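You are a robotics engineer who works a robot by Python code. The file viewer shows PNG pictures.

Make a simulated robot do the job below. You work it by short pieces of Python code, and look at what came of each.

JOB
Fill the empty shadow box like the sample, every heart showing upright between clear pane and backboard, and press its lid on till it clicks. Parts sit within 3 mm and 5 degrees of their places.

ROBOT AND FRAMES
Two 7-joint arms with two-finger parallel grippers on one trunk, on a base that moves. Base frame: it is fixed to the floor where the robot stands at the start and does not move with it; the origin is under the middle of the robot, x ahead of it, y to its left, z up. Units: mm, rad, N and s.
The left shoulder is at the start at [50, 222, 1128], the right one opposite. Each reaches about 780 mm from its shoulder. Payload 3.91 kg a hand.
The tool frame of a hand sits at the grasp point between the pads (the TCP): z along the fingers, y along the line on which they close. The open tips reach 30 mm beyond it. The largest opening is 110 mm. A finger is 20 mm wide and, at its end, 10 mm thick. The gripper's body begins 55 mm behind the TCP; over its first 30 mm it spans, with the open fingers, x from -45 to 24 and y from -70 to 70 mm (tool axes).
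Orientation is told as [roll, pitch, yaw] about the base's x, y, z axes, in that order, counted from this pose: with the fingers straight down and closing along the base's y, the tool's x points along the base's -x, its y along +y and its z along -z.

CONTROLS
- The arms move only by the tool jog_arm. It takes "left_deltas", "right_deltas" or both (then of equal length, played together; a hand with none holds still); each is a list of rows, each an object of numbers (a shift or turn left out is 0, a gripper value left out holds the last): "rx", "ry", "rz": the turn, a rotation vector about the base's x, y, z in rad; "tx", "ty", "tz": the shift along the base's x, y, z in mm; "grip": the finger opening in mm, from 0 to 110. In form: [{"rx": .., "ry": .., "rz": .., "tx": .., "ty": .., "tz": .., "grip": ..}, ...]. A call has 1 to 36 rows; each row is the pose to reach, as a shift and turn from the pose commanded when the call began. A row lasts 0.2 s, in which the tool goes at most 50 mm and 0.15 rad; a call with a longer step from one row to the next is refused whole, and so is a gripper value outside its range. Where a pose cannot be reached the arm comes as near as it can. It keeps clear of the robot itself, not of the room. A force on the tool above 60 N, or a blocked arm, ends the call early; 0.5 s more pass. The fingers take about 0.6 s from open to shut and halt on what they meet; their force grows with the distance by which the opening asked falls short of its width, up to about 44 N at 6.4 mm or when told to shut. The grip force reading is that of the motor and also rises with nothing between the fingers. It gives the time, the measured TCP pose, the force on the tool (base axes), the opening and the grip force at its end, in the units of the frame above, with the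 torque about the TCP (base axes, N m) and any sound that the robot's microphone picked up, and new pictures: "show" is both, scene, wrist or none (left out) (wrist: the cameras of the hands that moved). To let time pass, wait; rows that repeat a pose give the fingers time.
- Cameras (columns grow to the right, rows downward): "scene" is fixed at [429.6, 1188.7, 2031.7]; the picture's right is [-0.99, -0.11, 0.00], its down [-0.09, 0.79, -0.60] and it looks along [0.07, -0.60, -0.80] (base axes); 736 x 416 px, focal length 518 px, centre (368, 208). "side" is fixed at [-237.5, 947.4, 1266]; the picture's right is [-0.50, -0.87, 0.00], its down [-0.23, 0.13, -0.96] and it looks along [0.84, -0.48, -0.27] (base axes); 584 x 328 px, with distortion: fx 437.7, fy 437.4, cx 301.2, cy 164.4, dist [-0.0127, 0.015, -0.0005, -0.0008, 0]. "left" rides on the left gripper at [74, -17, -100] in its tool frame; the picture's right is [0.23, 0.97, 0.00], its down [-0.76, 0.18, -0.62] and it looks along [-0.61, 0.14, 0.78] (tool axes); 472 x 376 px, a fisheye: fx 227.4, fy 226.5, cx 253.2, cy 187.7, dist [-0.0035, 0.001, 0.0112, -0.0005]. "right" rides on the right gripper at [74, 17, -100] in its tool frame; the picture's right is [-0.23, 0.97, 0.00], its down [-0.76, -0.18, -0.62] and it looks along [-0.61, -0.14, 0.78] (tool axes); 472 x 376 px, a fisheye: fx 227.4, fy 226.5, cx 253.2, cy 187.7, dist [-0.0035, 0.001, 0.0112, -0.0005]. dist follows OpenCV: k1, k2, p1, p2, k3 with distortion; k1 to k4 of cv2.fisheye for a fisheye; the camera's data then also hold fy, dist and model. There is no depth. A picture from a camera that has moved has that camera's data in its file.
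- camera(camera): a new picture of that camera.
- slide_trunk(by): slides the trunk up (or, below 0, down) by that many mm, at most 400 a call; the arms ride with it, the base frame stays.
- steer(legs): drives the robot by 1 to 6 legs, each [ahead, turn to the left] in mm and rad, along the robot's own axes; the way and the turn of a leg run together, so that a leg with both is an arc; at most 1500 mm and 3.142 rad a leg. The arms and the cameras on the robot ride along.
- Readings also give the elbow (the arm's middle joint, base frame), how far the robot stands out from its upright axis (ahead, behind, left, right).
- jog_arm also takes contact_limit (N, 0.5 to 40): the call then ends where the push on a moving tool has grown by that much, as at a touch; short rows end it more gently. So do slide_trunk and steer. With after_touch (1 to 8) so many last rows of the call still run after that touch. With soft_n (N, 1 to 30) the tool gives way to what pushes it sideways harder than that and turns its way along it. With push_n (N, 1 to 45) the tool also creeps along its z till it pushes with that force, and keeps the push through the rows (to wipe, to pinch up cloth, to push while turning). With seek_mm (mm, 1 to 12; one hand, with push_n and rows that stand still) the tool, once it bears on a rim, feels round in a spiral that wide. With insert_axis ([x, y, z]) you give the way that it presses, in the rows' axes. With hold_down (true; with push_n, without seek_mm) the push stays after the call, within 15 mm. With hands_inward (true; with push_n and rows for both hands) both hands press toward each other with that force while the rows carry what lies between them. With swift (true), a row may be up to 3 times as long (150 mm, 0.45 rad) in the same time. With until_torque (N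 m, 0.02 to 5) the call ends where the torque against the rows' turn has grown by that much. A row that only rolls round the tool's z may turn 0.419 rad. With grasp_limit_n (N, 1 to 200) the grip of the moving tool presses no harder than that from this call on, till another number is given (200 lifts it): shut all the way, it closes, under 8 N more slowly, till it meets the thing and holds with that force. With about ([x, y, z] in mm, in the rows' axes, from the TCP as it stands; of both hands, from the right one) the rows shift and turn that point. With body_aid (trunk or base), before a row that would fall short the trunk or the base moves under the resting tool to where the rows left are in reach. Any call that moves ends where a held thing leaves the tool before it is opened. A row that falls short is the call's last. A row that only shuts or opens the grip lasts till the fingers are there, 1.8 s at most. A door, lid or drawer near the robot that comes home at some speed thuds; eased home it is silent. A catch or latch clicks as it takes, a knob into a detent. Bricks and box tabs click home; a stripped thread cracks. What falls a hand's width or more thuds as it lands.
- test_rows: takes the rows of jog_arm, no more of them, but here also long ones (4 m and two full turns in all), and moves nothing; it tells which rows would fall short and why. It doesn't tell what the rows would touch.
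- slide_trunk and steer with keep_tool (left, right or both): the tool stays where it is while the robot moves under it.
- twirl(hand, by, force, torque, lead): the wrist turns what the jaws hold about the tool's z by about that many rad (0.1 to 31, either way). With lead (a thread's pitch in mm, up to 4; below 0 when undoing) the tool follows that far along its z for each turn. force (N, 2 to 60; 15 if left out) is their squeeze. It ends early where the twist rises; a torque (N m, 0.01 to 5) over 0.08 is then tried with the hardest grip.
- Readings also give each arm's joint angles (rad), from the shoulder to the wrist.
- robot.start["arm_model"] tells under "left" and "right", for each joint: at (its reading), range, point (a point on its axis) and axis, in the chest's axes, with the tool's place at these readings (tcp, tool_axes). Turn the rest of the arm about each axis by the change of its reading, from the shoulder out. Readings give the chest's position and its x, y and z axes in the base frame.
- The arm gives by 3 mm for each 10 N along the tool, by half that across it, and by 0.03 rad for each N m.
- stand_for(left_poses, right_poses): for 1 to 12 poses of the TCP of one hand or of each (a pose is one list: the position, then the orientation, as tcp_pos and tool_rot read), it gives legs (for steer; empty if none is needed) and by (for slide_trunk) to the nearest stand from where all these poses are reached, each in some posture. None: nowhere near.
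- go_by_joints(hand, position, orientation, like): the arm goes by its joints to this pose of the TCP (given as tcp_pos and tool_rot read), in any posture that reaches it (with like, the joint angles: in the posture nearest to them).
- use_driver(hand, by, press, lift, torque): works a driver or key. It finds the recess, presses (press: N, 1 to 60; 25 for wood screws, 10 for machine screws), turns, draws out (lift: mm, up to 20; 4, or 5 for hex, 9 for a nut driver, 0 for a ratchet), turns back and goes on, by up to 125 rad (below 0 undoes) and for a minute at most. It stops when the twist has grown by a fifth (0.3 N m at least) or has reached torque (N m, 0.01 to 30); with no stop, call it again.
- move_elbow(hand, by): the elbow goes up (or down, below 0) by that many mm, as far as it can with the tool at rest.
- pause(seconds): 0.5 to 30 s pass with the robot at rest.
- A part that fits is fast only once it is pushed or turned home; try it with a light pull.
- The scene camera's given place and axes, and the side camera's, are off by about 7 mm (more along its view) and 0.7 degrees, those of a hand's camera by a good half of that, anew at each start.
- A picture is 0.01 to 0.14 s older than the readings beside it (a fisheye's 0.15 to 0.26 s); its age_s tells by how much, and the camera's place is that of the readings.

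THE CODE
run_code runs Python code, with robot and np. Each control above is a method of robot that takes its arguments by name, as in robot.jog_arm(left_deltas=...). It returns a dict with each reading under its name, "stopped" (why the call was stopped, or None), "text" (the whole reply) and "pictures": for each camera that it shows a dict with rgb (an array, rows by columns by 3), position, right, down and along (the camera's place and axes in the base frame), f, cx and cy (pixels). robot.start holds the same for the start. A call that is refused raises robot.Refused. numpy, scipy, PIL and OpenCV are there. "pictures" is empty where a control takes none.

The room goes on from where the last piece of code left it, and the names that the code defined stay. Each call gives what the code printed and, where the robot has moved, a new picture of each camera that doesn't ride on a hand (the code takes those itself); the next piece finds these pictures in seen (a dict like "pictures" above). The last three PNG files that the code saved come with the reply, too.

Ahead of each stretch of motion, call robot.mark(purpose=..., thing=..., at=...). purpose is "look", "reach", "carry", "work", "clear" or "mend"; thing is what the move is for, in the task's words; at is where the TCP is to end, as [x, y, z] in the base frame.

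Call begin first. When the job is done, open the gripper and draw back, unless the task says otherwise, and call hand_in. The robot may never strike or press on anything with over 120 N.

Request:
begin()

```text
The code runs in /workdir/runs/start0.
time_s: 0.0
left_tcp_pos: [304.1, 155.1, 1143.9]
left_tool_rot: [-0.002, -0.001, 0.001]
left_ft_force: [0.3, 0.2, 0.5]
left_wrist_torque: [-0.04, 0.01, -0.02]
left_finger_gap: 110.2
left_gripper_force: 0.0
left_joint angles: [2.199, 0.805, -1.513, 2.068, -0.932, 1.789, -1.791]
left_elbow: [228.3, 427.3, 1256.7]
right_tcp_pos: [300.5, -141.8, 737.0]
right_tool_rot: [0.131, -0.957, 0.143]
right_ft_force: [-0.1, 0.1, -0.7]
right_wrist_torque: [-0.01, -0.01, 0.0]
right_finger_gap: 109.9
right_gripper_force: 0.0
right_joint angles: [-0.691, 0.148, -0.218, 2.196, 0.035, -0.531, 0.019]
right_elbow: [-123.3, -261.0, 886.8]
trunk travel left (down, up): [-370.0, 113.0]
robot x, y, heading: [1.3, -0.8, -0.0]
stands out: [350.0, 293.0, 483.0, 317.0]
chest position: [1.0, -0.3, 1128.1]
chest axes: [[1.0, 0.0, 0.0], [0.0, 1.0, 0.0], [0.0, 0.0, 1.0]]
at 0 s; pictures: scene, side
```

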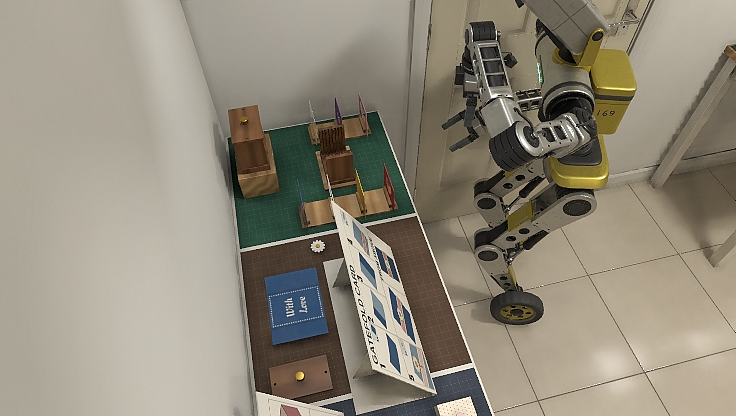

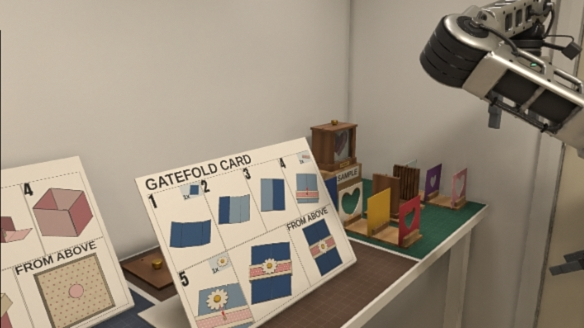

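```python
from PIL import Image
import cv2
print(robot.start.keys())
def save(p, name, scale=1, crop=None):
    im = p['rgb'] if isinstance(p,dict) else p
    if crop is not None:
        im = im[crop[1]:crop[3], crop[0]:crop[2]]
    im = cv2.resize(im, None, fx=scale, fy=scale, interpolation=cv2.INTER_CUBIC)
    Image.fromarray(im).save(name)
P0 = robot.start['pictures']
for k,v in P0.items():
    print(k, {a:(b if a!='rgb' else b.shape) for a,b in v.items()})
save(P0['scene'],'a.png',5,(215,80,435,260))
save(P0['side'],'b.png',5,(295,105,505,270))
l = robot.camera(camera='left'); print(l['text'])
save(l['pictures']['left'],'c.png',2)
print(robot.start['arm_model'])
```

```text
dict_keys(['stopped', 'text', 'time_s', 'left_tcp_pos', 'left_tool_rot', 'left_ft_force', 'left_wrist_torque', 'left_finger_gap', 'left_gripper_force', 'left_joint angles', 'left_elbow', 'right_tcp_pos', 'right_tool_rot', 'right_ft_force', 'right_wrist_torque', 'right_finger_gap', 'right_gripper_force', 'right_joint angles', 'right_elbow', 'trunk travel left (down, up)', 'robot x, y, heading', 'stands out', 'chest position', 'chest axes', 'pictures', 'arm_model'])
scene {'position': array([ 429.6, 1188.7, 2031.7]), 'right': array([-0.994 , -0.1089,  0.    ]), 'down': array([-0.0869,  0.7931, -0.6028]), 'along': array([ 0.0657, -0.5992, -0.7979]), 'f': 517.9, 'cx': 368.0, 'cy': 208.0, 'age_s': 0.026, 'rgb': (416, 736, 3)}
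right {'position': array([ 176.8, -154.4,  736.1]), 'right': array([-0.1092,  0.96  ,  0.2579]), 'down': array([-0.0119, -0.2607,  0.9653]), 'along': array([0.994 , 0.1023, 0.0399]), 'f': 227.4, 'cx': 253.2, 'cy': 187.7, 'fy': 226.5, 'dist': array([-0.0035,  0.001 ,  0.0112, -0.0005]), 'model': 'fisheye', 'age_s': 0.218, 'rgb': (376, 472, 3)}
left {'position': array([ 231.3,  136.9, 1244. ]), 'right': array([-0.2287,  0.9735, -0.0015]), 'down': array([0.7611, 0.1797, 0.6233]), 'along': array([ 0.6071,  0.1414, -0.7819]), 'f': 227.4, 'cx': 253.2, 'cy': 187.7, 'fy': 226.5, 'dist': array([-0.0035,  0.001 ,  0.0112, -0.0005]), 'model': 'fisheye', 'age_s': 0.179, 'rgb': (376, 472, 3)}
side {'position': array([-237.5,  947.4, 1266. ]), 'right': array([-0.4956, -0.8685,  0.    ]), 'down': array([-0.2303,  0.1314, -0.9642]), 'along': array([ 0.8374, -0.4779, -0.2652]), 'f': 437.7, 'cx': 301.2, 'cy': 164.4, 'fy': 437.4, 'dist': array([-0.0127,  0.015 , -0.0005, -0.0008,  0.    ]), 'model': 'radial', 'age_s': 0.04, 'rgb': (328, 584, 3)}
taken
{'left': {'at': [2.19859, 0.80407, -1.51268, 2.06769, -0.93218, 1.78984, -1.79018], 'range': [[-1.15192, 2.96706], [-0.40143, 2.56563], [-2.56563, 2.56563], [0.03491, 2.51327], [-2.86234, 2.86234], [-2.00713, 2.00713], [-3.00197, 3.00197]], 'point': [[50.0, 157.8, 0.0], [50.0, 222.2, 0.0], [100.1, 286.5, 36.4], [228.1, 422.7, 130.7], [262.9, 341.0, 162.4], [304.7, 154.5, 205.2], [304.8, 154.5, 150.2]], 'axis': [[0.0, -1.0, 0.0], [-0.5873, 0.0, 0.8093], [-0.5615, -0.7201, -0.4075], [0.6202, -0.0404, -0.7834], [-0.2138, 0.9522, -0.2184], [0.9757, 0.2192, 0.0004], [-0.0006, 0.001, 1.0]], 'slides': [False, False, False, False, False, False, False], 'tcp': [304.9, 154.3, 15.2], 'tool_axes': [[-1.0, -0.0015, -0.0006], [-0.0015, 1.0, -0.001], [0.0006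, -0.001, -1.0]]}, 'right': {'at': [-0.69063, 0.14923, -0.21729, 2.19597, 0.03438, -0.53093, 0.0185], 'range': [[-1.15192, 2.96706], [-0.40143, 2.56563], [-2.56563, 2.56563], [0.03491, 2.51327], [-2.86234, 2.86234], [-2.00713, 2.00713], [-3.00197, 3.00197]], 'point': [[50.0, -157.8, 0.0], [50.0, -222.2, 0.0], [-6.2, -235.5, -68.1], [-122.8, -262.2, -239.8], [-35.8, -238.2, -266.9], [152.7, -187.3, -282.3], [195.9, -173.9, -313.7]], 'axis': [[0.0, -1.0, 0.0], [-0.7709, 0.0, 0.637], [-0.6299, -0.1486, -0.7623], [0.2586, -0.9656, -0.0254], [0.9625, 0.2599, -0.0782], [0.2557, -0.9649, -0.0597], [0.7839, 0.243, -0.5713]], 'slides': [False, False, False, False, False, False, False], 'tcp': [301.7, -141.1, -390.8], 'tool_axes': [[-0.5704, -0.0814, -0.8173], [-0.2452, 0.9666, 0.0748], [0.7839, 0.243, -0.5713]]}}
at 0 s; pictures: a.png, b.png, c.png
```

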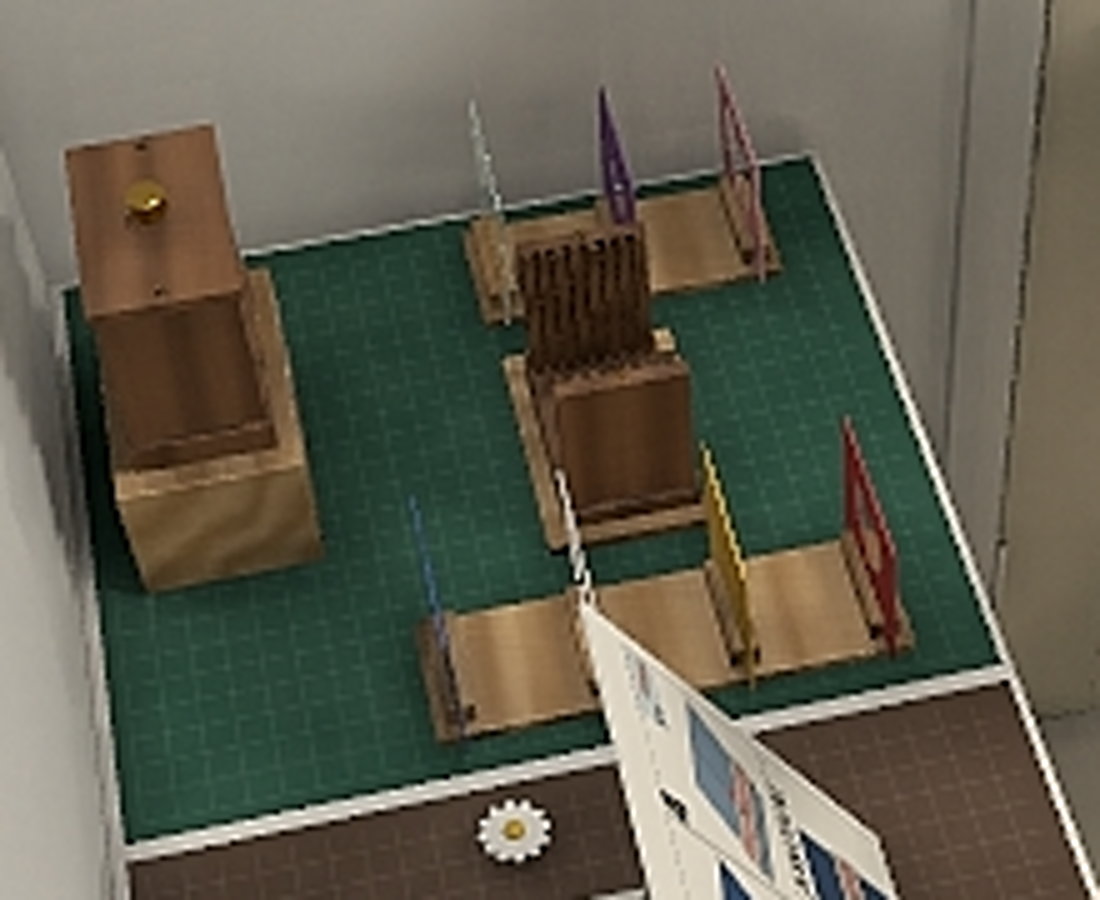

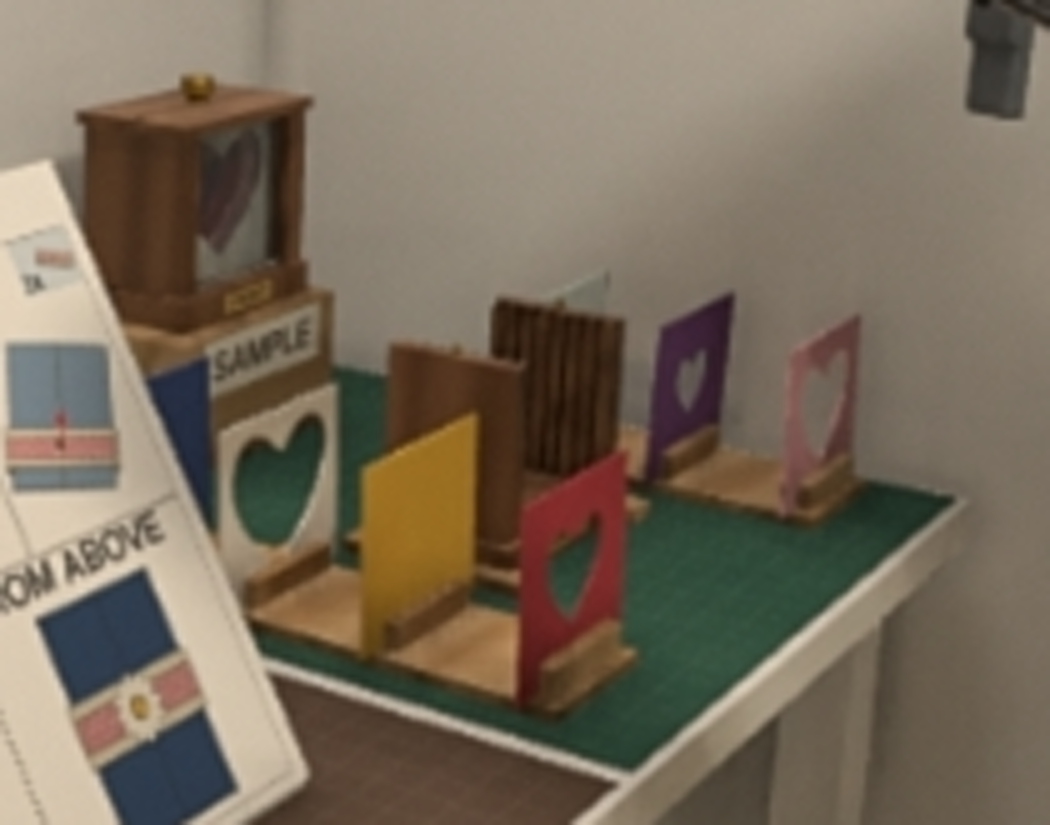

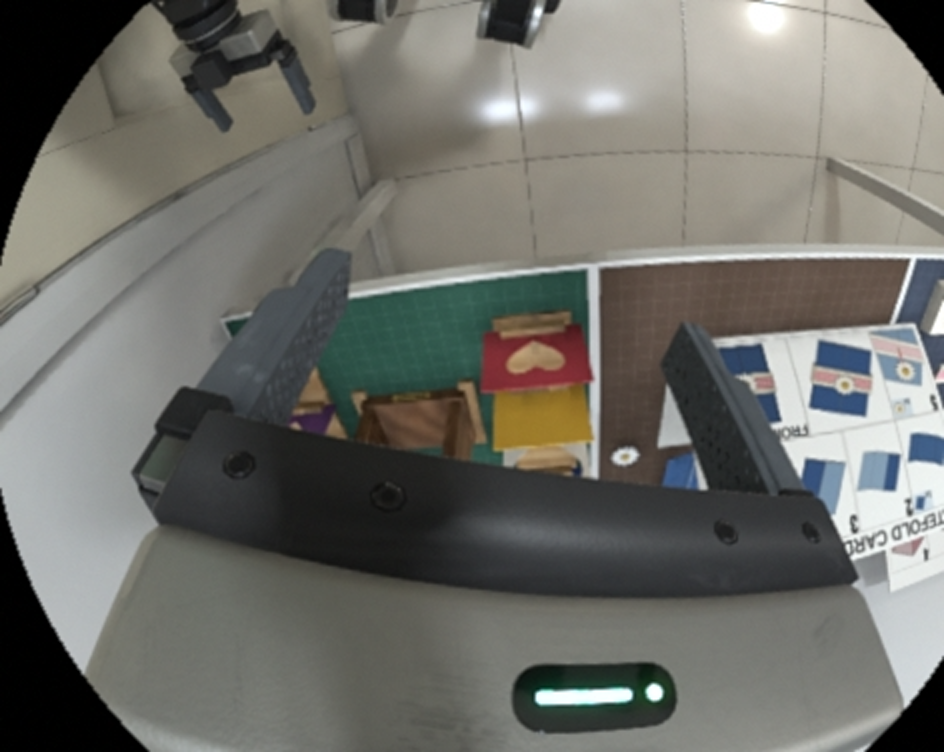

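```python
save(P0['scene'],'a.png',3,(180,60,560,416))
save(P0['side'],'b.png',2.2)
r = robot.camera(camera='right')
save(r['pictures']['right'],'c.png',2)
```

```text
at 0 s; pictures: a.png, b.png, c.png
```

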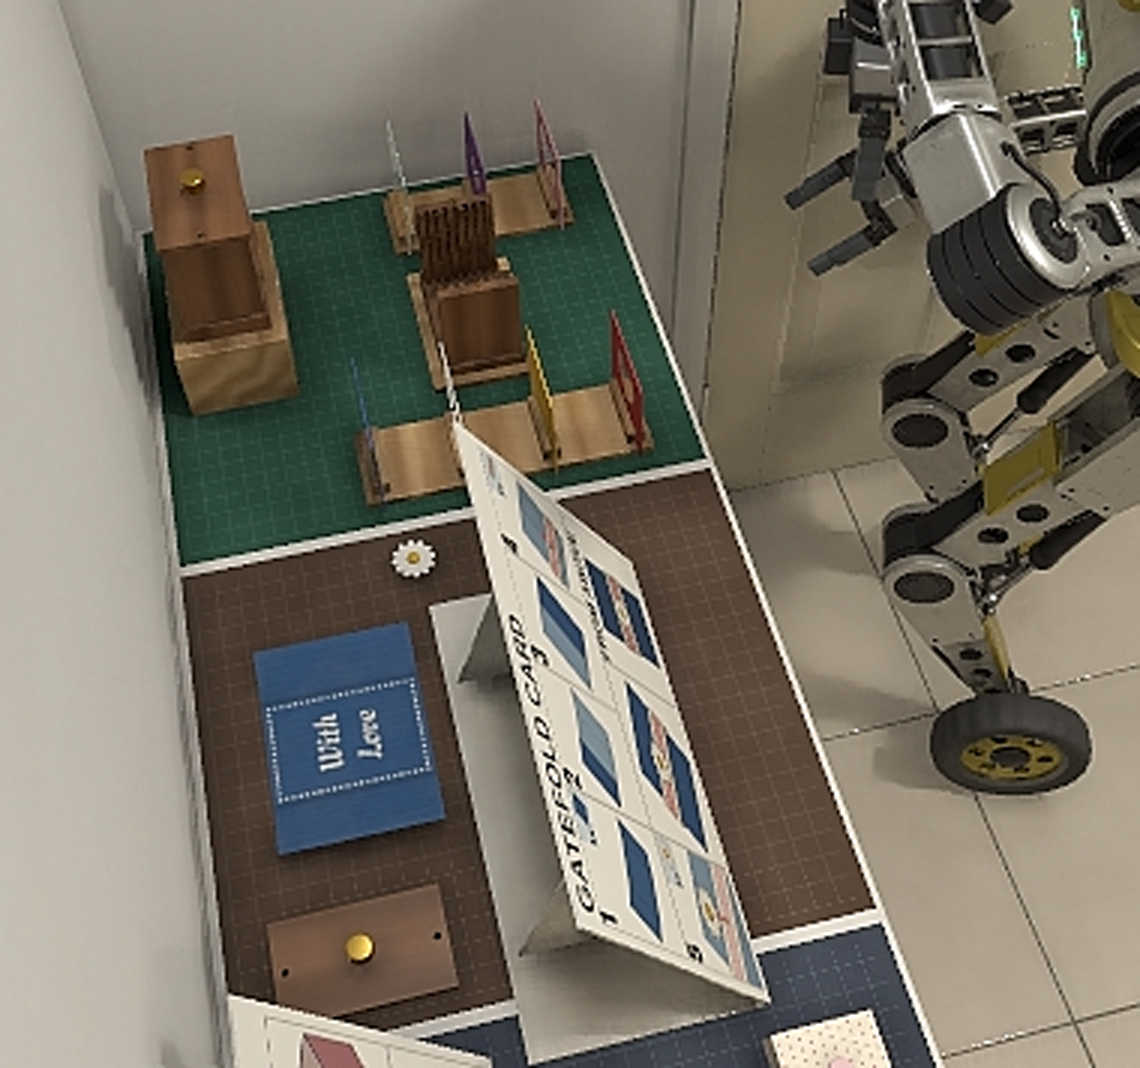

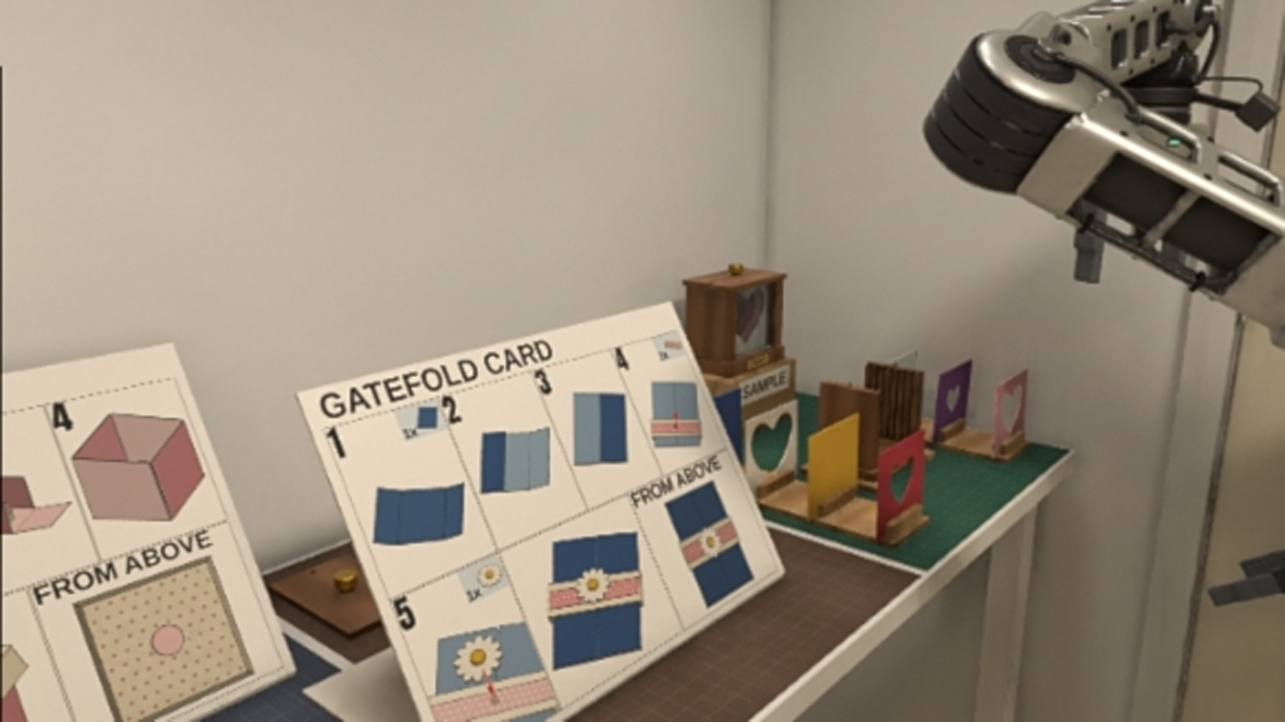

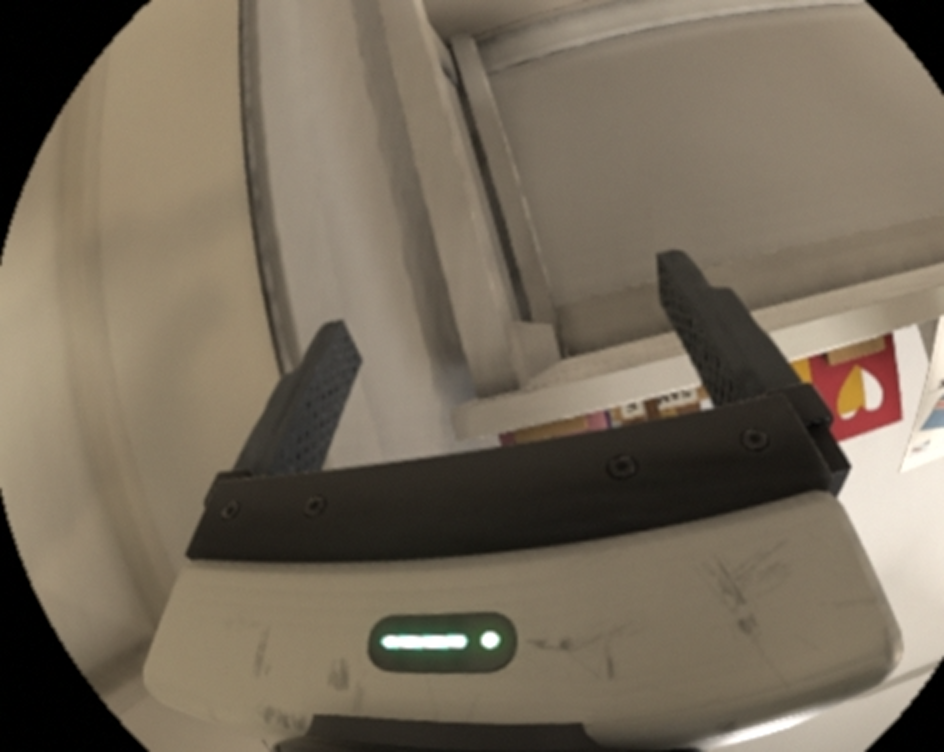

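```python
from scipy.spatial.transform import Rotation as Rot
from scipy.optimize import least_squares
def camR(p):
    R = np.array([p['right'],p['down'],p['along']],float)
    u,s,vt=np.linalg.svd(R); return u@vt
def proj(p, X):
    X=np.atleast_2d(np.array(X,float))
    c=(X-p['position'])@camR(p).T
    fx=p['f']; fy=p.get('fy',fx)
    m=p.get('model')
    if m=='fisheye':
        r=np.hypot(c[:,0],c[:,1])+1e-12; th=np.arctan2(r,c[:,2]); k=p['dist']
        td=th*(1+k[0]*th**2+k[1]*th**4+k[2]*th**6+k[3]*th**8)
        x=c[:,0]/r*td; y=c[:,1]/r*td
    else:
        x=c[:,0]/c[:,2]; y=c[:,1]/c[:,2]
        if m=='radial':
            k1,k2,p1,p2,k3=p['dist']; r2=x*x+y*y; d=1+k1*r2+k2*r2**2+k3*r2**3
            x,y=x*d+2*p1*x*y+p2*(r2+2*x*x), y*d+p1*(r2+2*y*y)+2*p2*x*y
    return np.stack([fx*x+p['cx'],fy*y+p['cy']],1)
def ray(p,uv):
    fx=p['f']; fy=p.get('fy',fx)
    x=(uv[0]-p['cx'])/fx; y=(uv[1]-p['cy'])/fy
    m=p.get('model')
    if m=='fisheye':
        td=np.hypot(x,y)+1e-12; th=td; k=p['dist']
        for i in range(20):
            th=td/(1+k[0]*th**2+k[1]*th**4+k[2]*th**6+k[3]*th**8)
        d=np.array([x/td*np.sin(th),y/td*np.sin(th),np.cos(th)])
    else:
        if m=='radial':
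            q=cv2.undistortPoints(np.array([[[x,y]]],float),np.eye(3),np.array(p['dist']))[0,0]; x,y=q
        d=np.array([x,y,1.]); d/=np.linalg.norm(d)
    return camR(p).T@d
def onplane(p,uv,val,ax=2):
    d=ray(p,uv); t=(val-p['position'][ax])/d[ax]; return p['position']+t*d
def tri(obs):
    A=np.zeros((3,3)); b=np.zeros(3)
    for p,uv in obs:
        d=ray(p,uv); M=np.eye(3)-np.outer(d,d); A+=M; b+=M@p['position']
    X=np.linalg.solve(A,b)
    return X, [np.round(proj(p,X)[0]-uv,1) for p,uv in obs]
def zoom(p,name,crop,scale,step=10,pts=None,lines=None,gain=1.0,gamma=1.0):
    im=p['rgb'] if isinstance(p,dict) else p
    x0,y0,x1,y1=crop
    im=im[y0:y1,x0:x1]
    im=(np.clip(im.astype(float)/255*gain,0,1)**gamma*255).astype(np.uint8)
    im=cv2.resize(im,None,fx=scale,fy=scale,interpolation=cv2.INTER_CUBIC).copy()
    # coordinates: pixel centre integer convention
    def T(u,v): return (int(round((u-x0+0.5)*scale-0.5)),int(round((v-y0+0.5)*scale-0.5)))
    if step:
      for u in range((x0//step+1)*step,x1,step):
        a=T(u,y0); cv2.line(im,(a[0],0),(a[0],8),(255,255,0),1); cv2.putText(im,str(u),(a[0]-12,20),0,0.38,(255,255,0),1,cv2.LINE_AA)
        for v in range((y0//step+1)*step,y1,step):
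            cv2.circle(im,T(u,v),1,(0,255,255),-1)
      for v in range((y0//step+1)*step,y1,step):
        a=T(x0,v); cv2.line(im,(0,a[1]),(8,a[1]),(255,255,0),1); cv2.putText(im,str(v),(10,a[1]+4),0,0.38,(255,255,0),1,cv2.LINE_AA)
    if pts is not None:
        for q in proj(p,pts): cv2.drawMarker(im,T(*q),(255,0,255),cv2.MARKER_CROSS,9,1)
    if lines is not None:
        for L in lines:
            L=np.array(L,float)
            for a,b in zip(L[:-1],L[1:]):
                q=proj(p,np.linspace(a,b,12))
                for s,t in zip(q[:-1],q[1:]): cv2.line(im,T(*s),T(*t),(0,255,0),1,cv2.LINE_AA)
    Image.fromarray(im).save(name)
def avgpic(cam,n=6):
    ps=[robot.camera(camera=cam)['pictures'][cam] for i in range(n)]
    p=dict(ps[-1]); p['rgb']=np.round(np.mean([q['rgb'].astype(float) for q in ps],0)).astype(np.uint8); return p
S0=avgpic('scene'); D0=avgpic('side'); L0=avgpic('left')
zoom(S0,'a.png',(285,85,425,240),7,gamma=0.8)
zoom(D0,'b.png',(330,150,500,270),7,gamma=0.8)
zoom(L0,'c.png',(100,120,330,250),5,gamma=0.8)
```

```text
at 0 s; pictures: a.png, b.png, c.png
```

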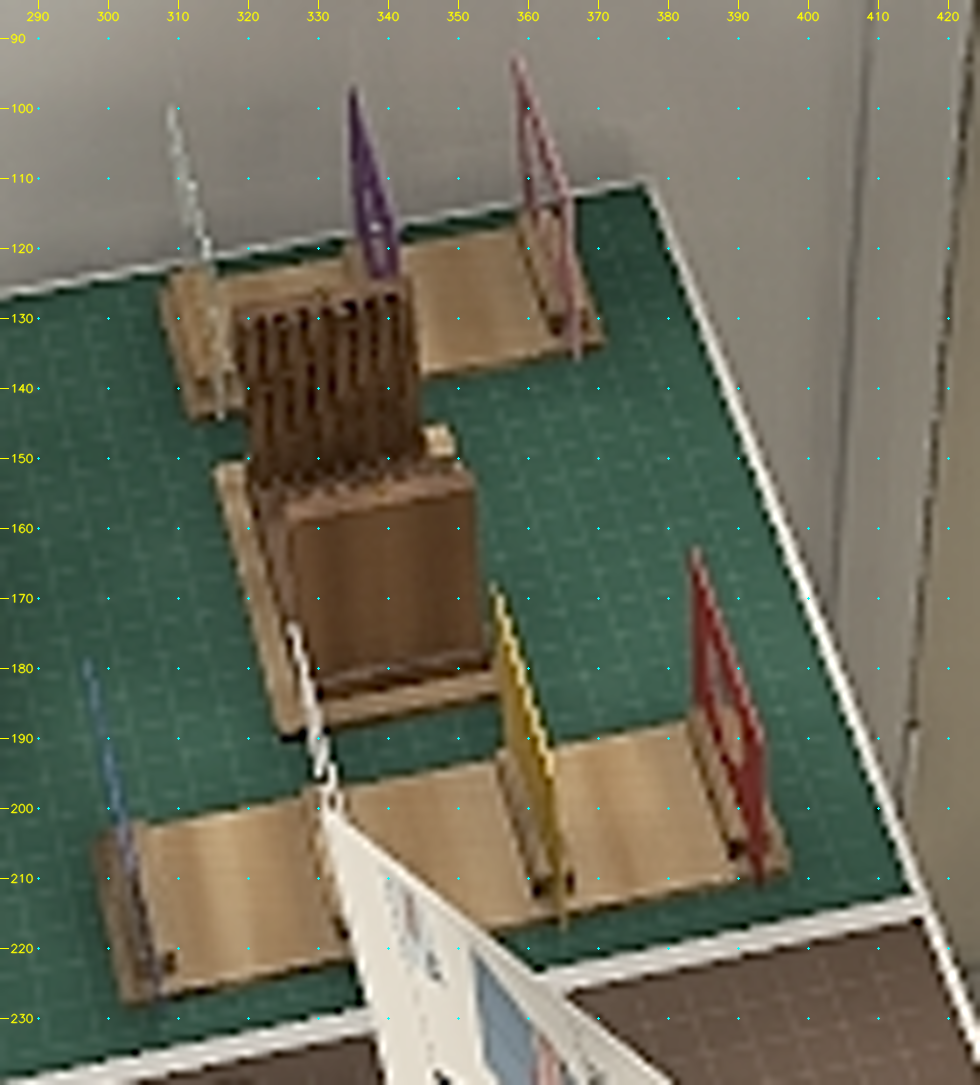

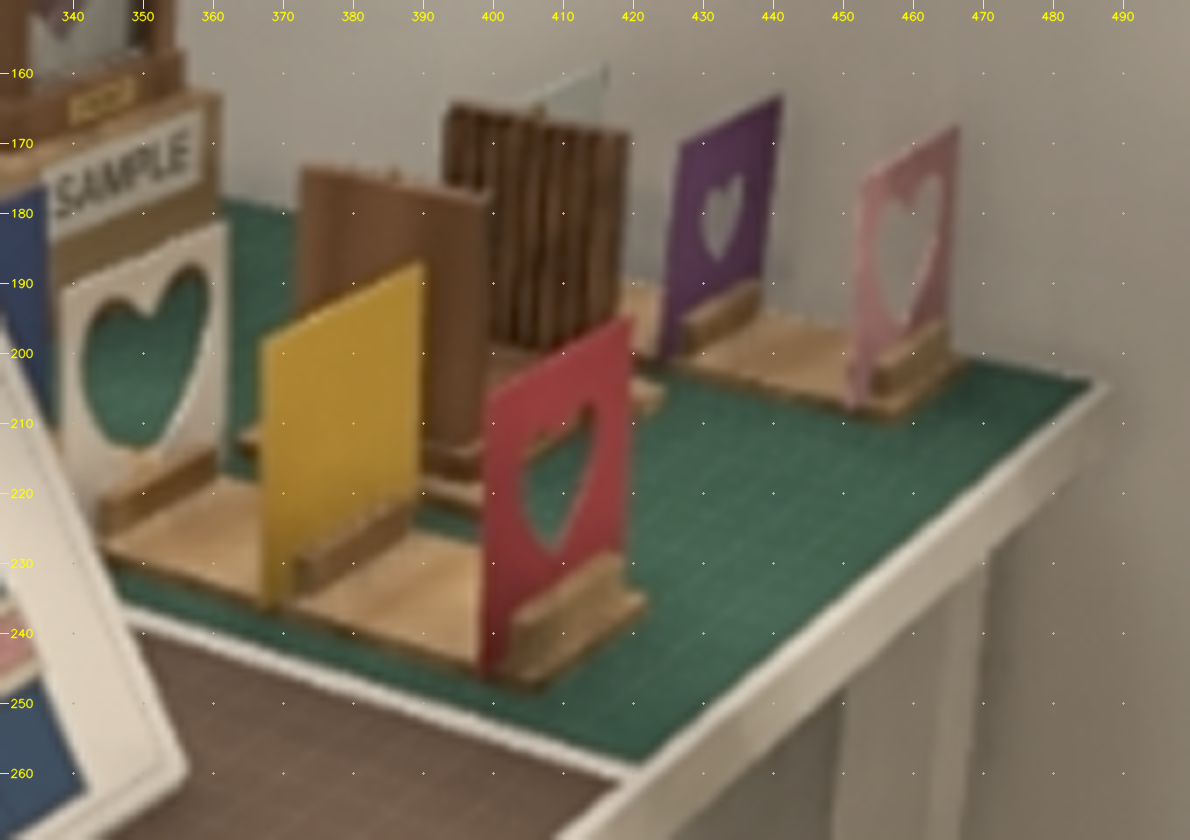

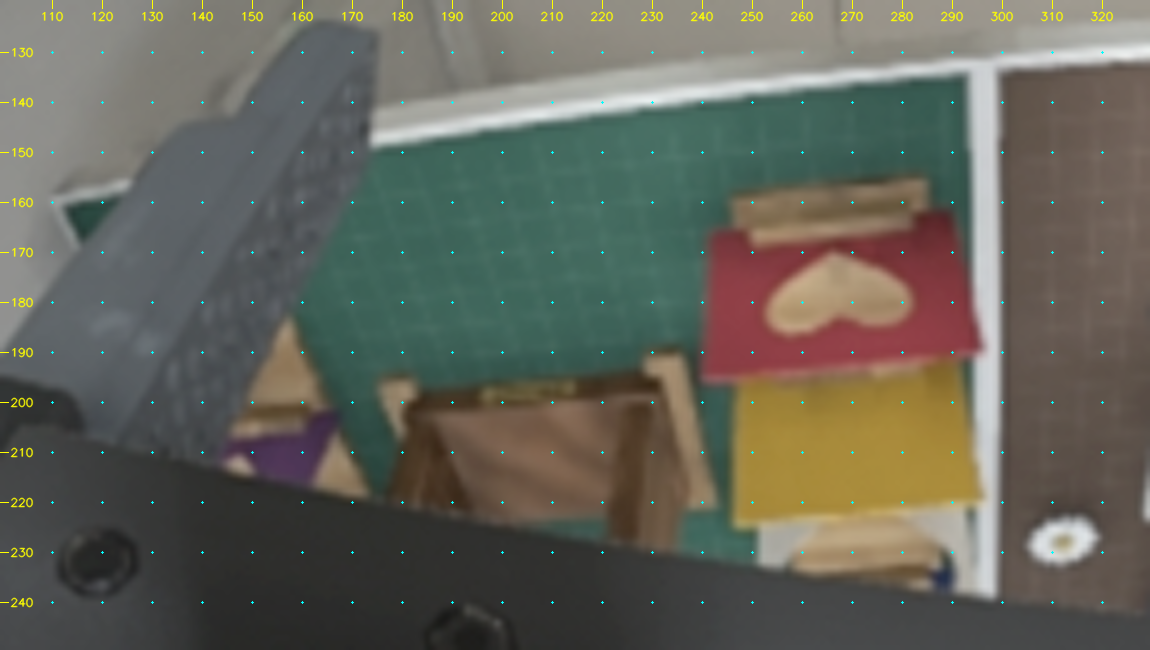

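```python
np.set_printoptions(precision=2,suppress=True,linewidth=160)
pts={
'redTL':[(S0,(393.7,190)),(D0,(399.2,206.2)),(L0,(296.5,190))],
'redTR':[(S0,(384,162.5)),(D0,(419.7,194.3)),(L0,(240,196))],
'yelTL':[(S0,(363.5,196)),(D0,(367.2,198.3)),(L0,(296.5,219.5))],
'yelTR':[(S0,(355.3,167.8)),(D0,(390,186.8)),(L0,(246.3,225))],
'whTR':[(S0,(326.3,173.2)),(D0,(362.2,181))],
'pinkTR':[(S0,(358.2,92.5)),(D0,(466.6,167.3))],
'pinkTL':[(S0,(366.2,114)),(D0,(452.8,175))],
'purTR':[(S0,(335,96.7)),(D0,(441.3,163))],
'clrTR':[(S0,(308.8,100)),(D0,(416.2,158.5))],
'tablecorner':[(S0,(377.3,110)),(D0,(488,204.3)),(L0,(110,159))],
'matcorner':[(S0,(414.8,212.3)),(D0,(420.3,259)),(L0,(293,134.3))],
'boxLFtop':[(S0,(352.4,154.7)),(D0,(397.5,178))],
'boxLBtop':[(S0,(325.7,158.7)),(D0,(372.4,173.7))],
'boxRFtop':[(S0,(343,124.3)),(D0,(419.6,168))],
'boxRBtop':[(S0,(318,128.3)),(D0,(394,164))],
'daisy':[(S0,(317.4,245.6)),(L0,(312.3,227.8))],
}
for k,o in pts.items():
    X,e=tri(o); print(k,X,e)
zoom(S0,'a.png',(215,95,300,210),8,gamma=0.8)
zoom(D0,'b.png',(300,110,375,190),12,gamma=0.8)
zoom(S0,'c.png',(250,330,370,416),8,gamma=0.8)
```

```text
redTL [466.44 280.35 912.07] [array([-3.3,  0.5]), array([ 2.5, -1.9]), array([ 2.5, -3.4])]
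redTR [502.9  180.45 913.21] [array([-3.2,  0. ]), array([ 2.5, -2.1]), array([ 3. , -3.9])]
yelTL [546.15 309.84 910.99] [array([-2.8,  0.5]), array([ 2.5, -1.6]), array([ 2.1, -2.3])]
yelTR [581.38 209.07 913.78] [array([-2.7, -0.2]), array([ 2.1, -1.6]), array([ 2.5, -2.9])]
whTR [654.57 244.58 913.67] [array([-0.8,  1.6]), array([ 1.6, -1. ])]
pinkTR [ 606.46 -108.18  914.39] [array([-0.8,  1.3]), array([ 1.5, -1. ])]
pinkTL [569.47  -8.52 915.3 ] [array([-1. ,  1.5]), array([ 1.7, -1.1])]
purTR [678.1  -78.84 914.92] [array([-0.8,  1.4]), array([ 1.4, -1. ])]
clrTR [759.23 -53.18 914.73] [array([-0.9,  1.6]), array([ 1.6, -1.1])]
tablecorner [ 551.61 -153.85  809.24] [array([-2.1, -0.1]), array([ 1.8, -2. ]), array([ 2.1, -2.7])]
matcorner [401.85 268.52 803.25] [array([-3.5,  0.1]), array([ 2.1, -1.5]), array([ 2.5, -3.5])]
boxLFtop [587.73 180.8  930.28] [array([-0.8,  1.5]), array([ 1.6, -1.1])]
boxLBtop [662.73 202.79 926.6 ] [array([-1. ,  1.9]), array([ 1.9, -1.3])]
boxRFtop [632.21  58.7  929.39] [array([-0.8,  1.4]), array([ 1.5, -1. ])]
boxRBtop [705.23  86.96 929.14] [array([-1.2,  2.2]), array([ 2.1, -1.4])]
daisy [661.09 417.04 816.82] [array([-1.7, -1.7]), array([ 1.5, -1.8])]
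at 0 s; pictures: a.png, b.png, c.png
```

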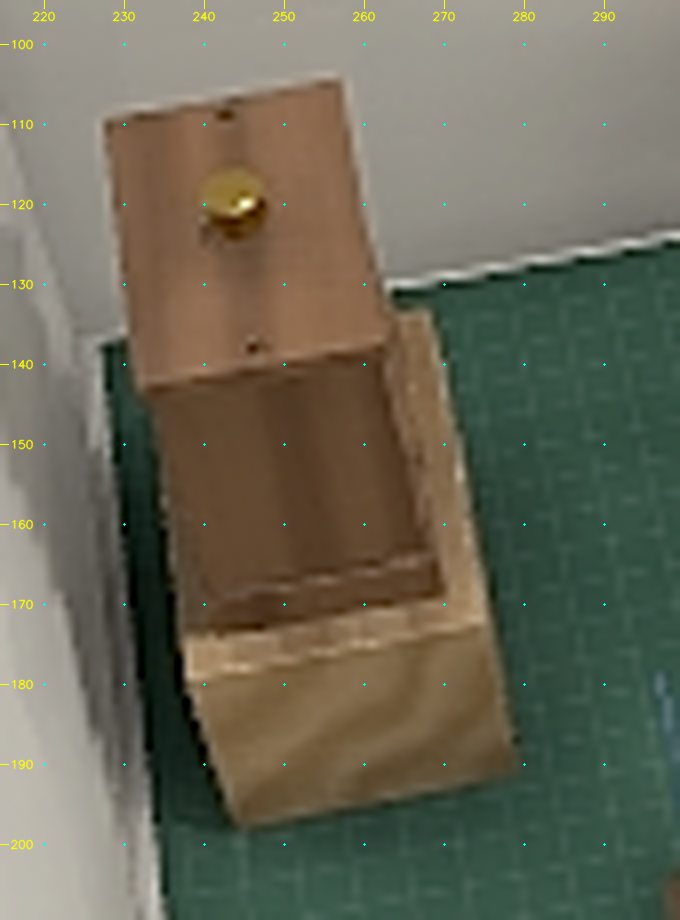

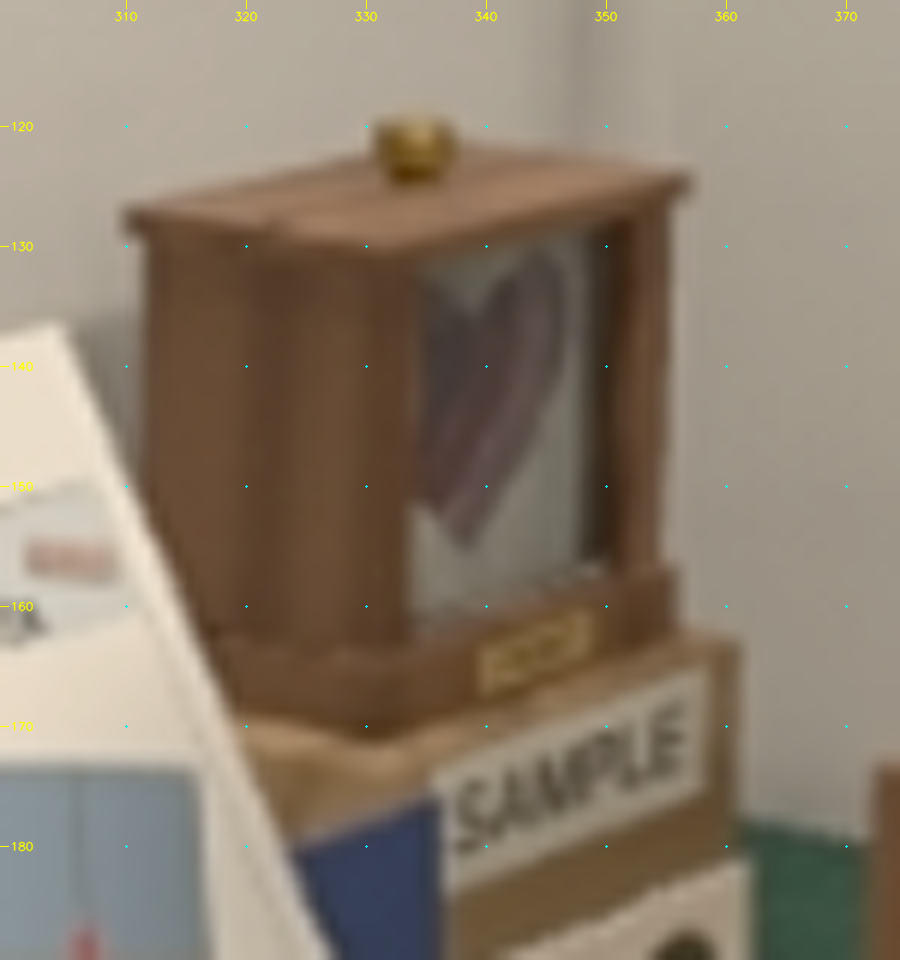

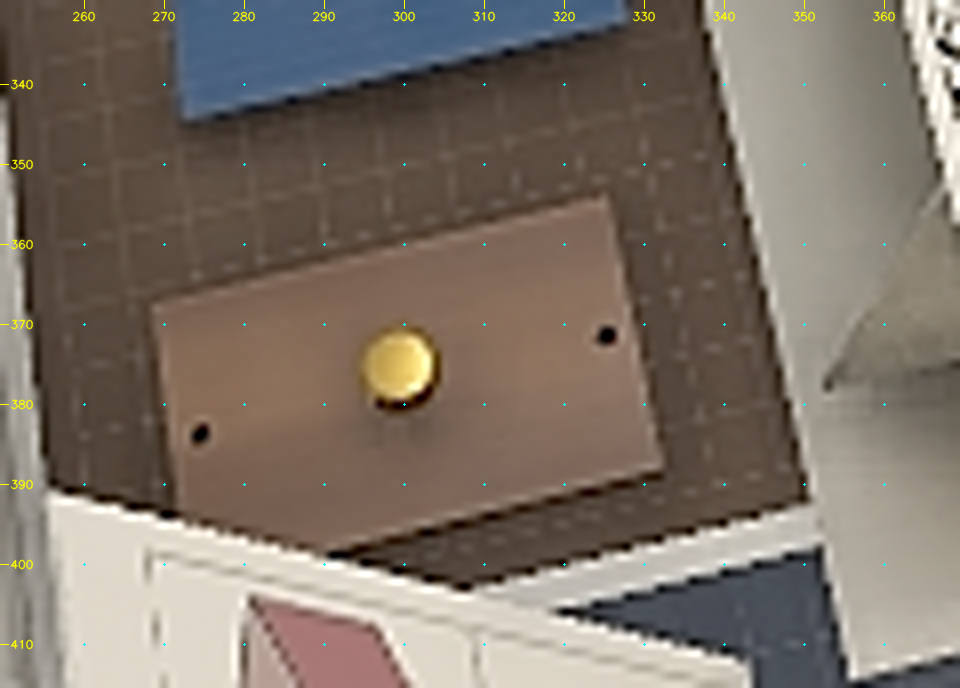

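```python
zoom(D0,'a.png',(100,130,380,328),4,gamma=0.8,step=20)
zoom(S0,'b.png',(230,180,500,416),4,gamma=0.8,step=20)
save(S0,'c.png',2)
```

```text
at 0 s; pictures: a.png, b.png, c.png
```

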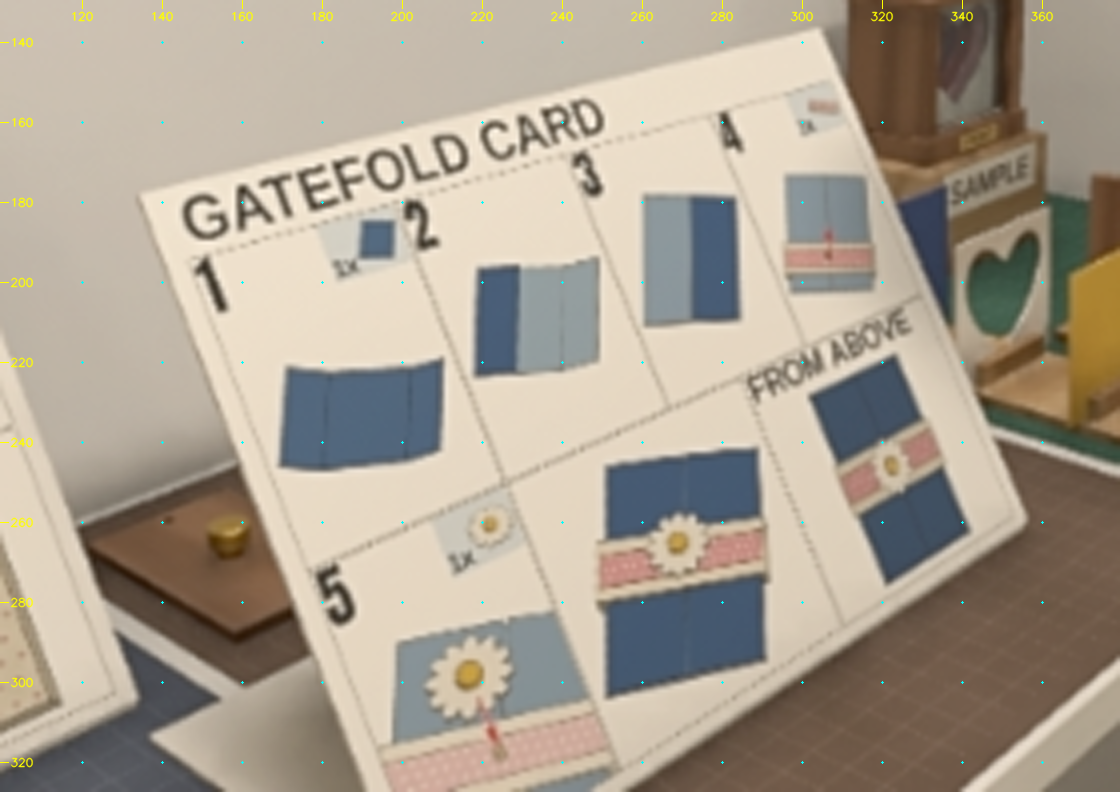

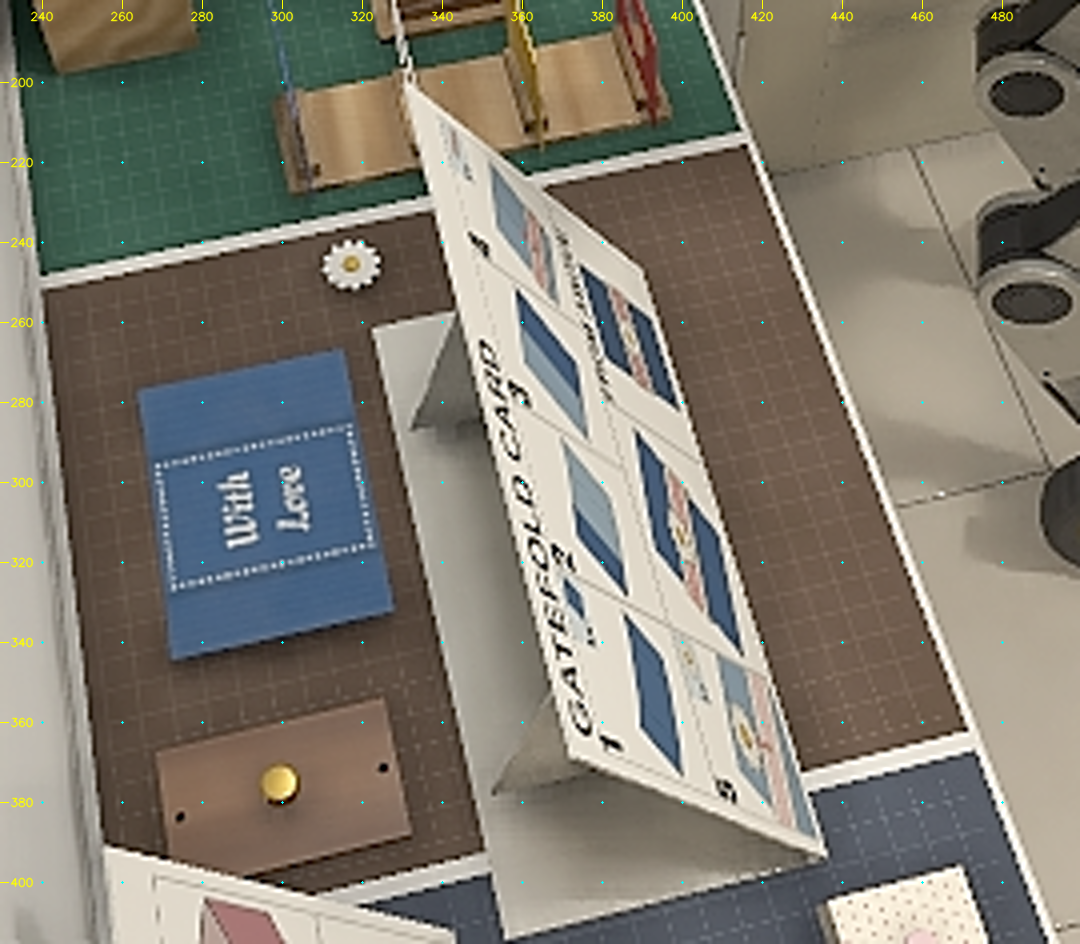

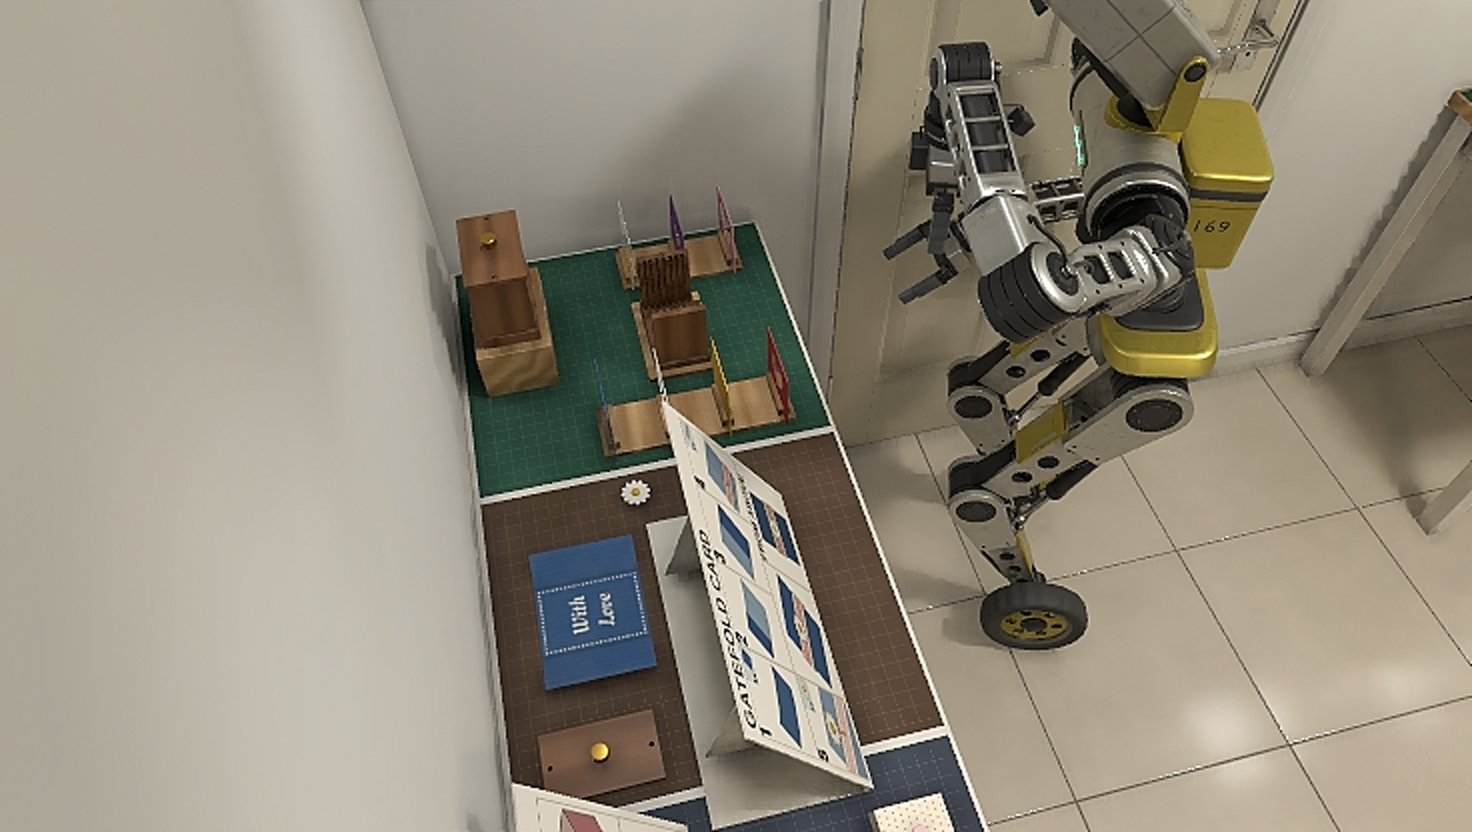

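```python
pts.update({
'boardTR':[(S0,(331.5,200)),(D0,(304.7,136.5))],
'boardTL':[(S0,(371.7,369)),(D0,(134.3,177.5))],
'boardBR':[(S0,(390.5,246.5)),(D0,(356.3,259.5))],
'lidknob':[(S0,(299.3,375)),(D0,(156.5,260))],
'lidcornerFL':[(S0,(332.6,388)),(D0,(159,286.5))],
'lidholeB':[(S0,(274.5,383.7)),(D0,(141.5,259.3))],
'smpknob':[(S0,(243.7,118.7)),(D0,(334,120))],
'smpFR':[(S0,(257.2,104.3)),(D0,(357.3,124))],
'smpBL':[(S0,(231.5,142.8)),(D0,(309.7,126.8))],
'smpFL':[(S0,(263.7,137.3)),(D0,(331.5,129.7))],
})
TH=np.radians(19.5)
def Rz(a): return Rot.from_rotvec([0,0,a]).as_matrix()
def toT(X): return Rz(-TH)@np.array(X,float)
def toB(X): return Rz(TH)@np.array(X,float)
for k,o in pts.items():
    X,e=tri(o); print(k,X,'T',toT(X))
for k,uv in dict(tBR=(226,137),tBmid=(240,250),tB2=(255,390),tF2=(473,364),tFR=(377,110),b2=(256,391)).items():
    X=onplane(S0,uv,805); print(k,X,toT(X))
for k,uv in dict(wallfloor1=(423,222),wallfloor2=(612,187),wf3=(650,180),wheel=(517,322)).items():
    X=onplane(S0,uv,0); print(k,X,toT(X))
for k,uv in dict(a=(268.3,367.5),b=(325.5,354),c=(332.6,388),h1=(274.5,383.7),h2=(325.4,371.4)).items():
    X=onplane(S0,uv,812); print('lid',k,X,toT(X))
```

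```text
redTL [466.44 280.35 912.07] T [533.27 108.57 912.07]
redTR [502.9  180.45 913.21] T [534.29   2.23 913.21]
yelTL [546.15 309.84 910.99] T [618.25 109.76 910.99]
yelTR [581.38 209.07 913.78] T [617.82   3.01 913.78]
whTR [654.57 244.58 913.67] T [698.66  12.05 913.67]
pinkTR [ 606.46 -108.18  914.39] T [ 535.56 -304.41  914.39]
pinkTL [569.47  -8.52 915.3 ] T [ 533.96 -198.12  915.3 ]
purTR [678.1  -78.84 914.92] T [ 612.89 -300.67  914.92]
clrTR [759.23 -53.18 914.73] T [ 697.93 -303.57  914.73]
tablecorner [ 551.61 -153.85  809.24] T [ 468.61 -329.16  809.24]
matcorner [401.85 268.52 803.25] T [468.43 118.97 803.25]
boxLFtop [587.73 180.8  930.28] T [614.37 -25.76 930.28]
boxLBtop [662.73 202.79 926.6 ] T [692.41 -30.06 926.6 ]
boxRFtop [632.21  58.7  929.39] T [ 615.54 -155.7   929.39]
boxRBtop [705.23  86.96 929.14] T [ 693.81 -153.44  929.14]
daisy [661.09 417.04 816.82] T [762.38 172.44 816.82]
boardTR [ 598.34  456.49 1067.6 ] T [ 716.4   230.58 1067.6 ]
boardTL [ 460.63  846.23 1065.82] T [ 716.68  643.93 1065.82]
boardBR [454.34 408.08 814.43] T [564.5  233.01 814.43]
lidknob [634.58 794.99 830.61] T [863.55 537.57 830.61]
lidcornerFL [554.52 809.83 813.54] T [793.04 578.28 813.54]
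lidholeB [691.62 816.01 811.99] T [924.34 538.34 811.99]
smpknob [ 886.16  182.67 1040.68] T [ 896.31 -123.62 1040.68]
smpFR [ 870.75  103.06 1023.59] T [ 855.2  -193.52 1023.59]
smpBL [ 902.84  260.62 1023.69] T [ 938.05  -55.7  1023.69]
smpFL [ 820.83  234.07 1026.17] T [ 851.88  -53.35 1026.17]
tBR [1030.12   25.73  805.  ] [ 979.62 -319.61  805.  ]
tBmid [870.45 452.8  805.  ] [971.67 136.27 805.  ]
tB2 [735.79 828.21 805.  ] [970.04 535.09 805.  ]
tF2 [226.66 709.78 805.  ] [450.59 593.41 805.  ]
tFR [ 545.92 -158.86  805.  ] [ 461.58 -331.98  805.  ]
b2 [732.9  830.23 805.  ] [968.   537.96 805.  ]
wallfloor1 [ 324.2  -281.94    0.  ] [ 211.49 -373.99    0.  ]
wallfloor2 [-618.83 -604.6     0.  ] [-785.16 -363.35    0.  ]
wf3 [-820.5  -673.37    0.  ] [-998.22 -360.85    0.  ]
wheel [-93.16 193.2    0.  ] [-23.33 213.22   0.  ]
lid a [715.17 774.52 812.  ] [932.69 491.37 812.  ]
lid b [584.3  726.58 812.  ] [793.32 489.86 812.  ]
lid c [554.81 805.97 812.  ] [792.03 574.54 812.  ]
lid h1 [692.01 810.91 812.  ] [923.01 533.4  812.  ]
lid h2 [577.76 768.97 812.  ] [801.31 532.01 812.  ]
at 0 s; pictures: none, as the robot has not moved
```

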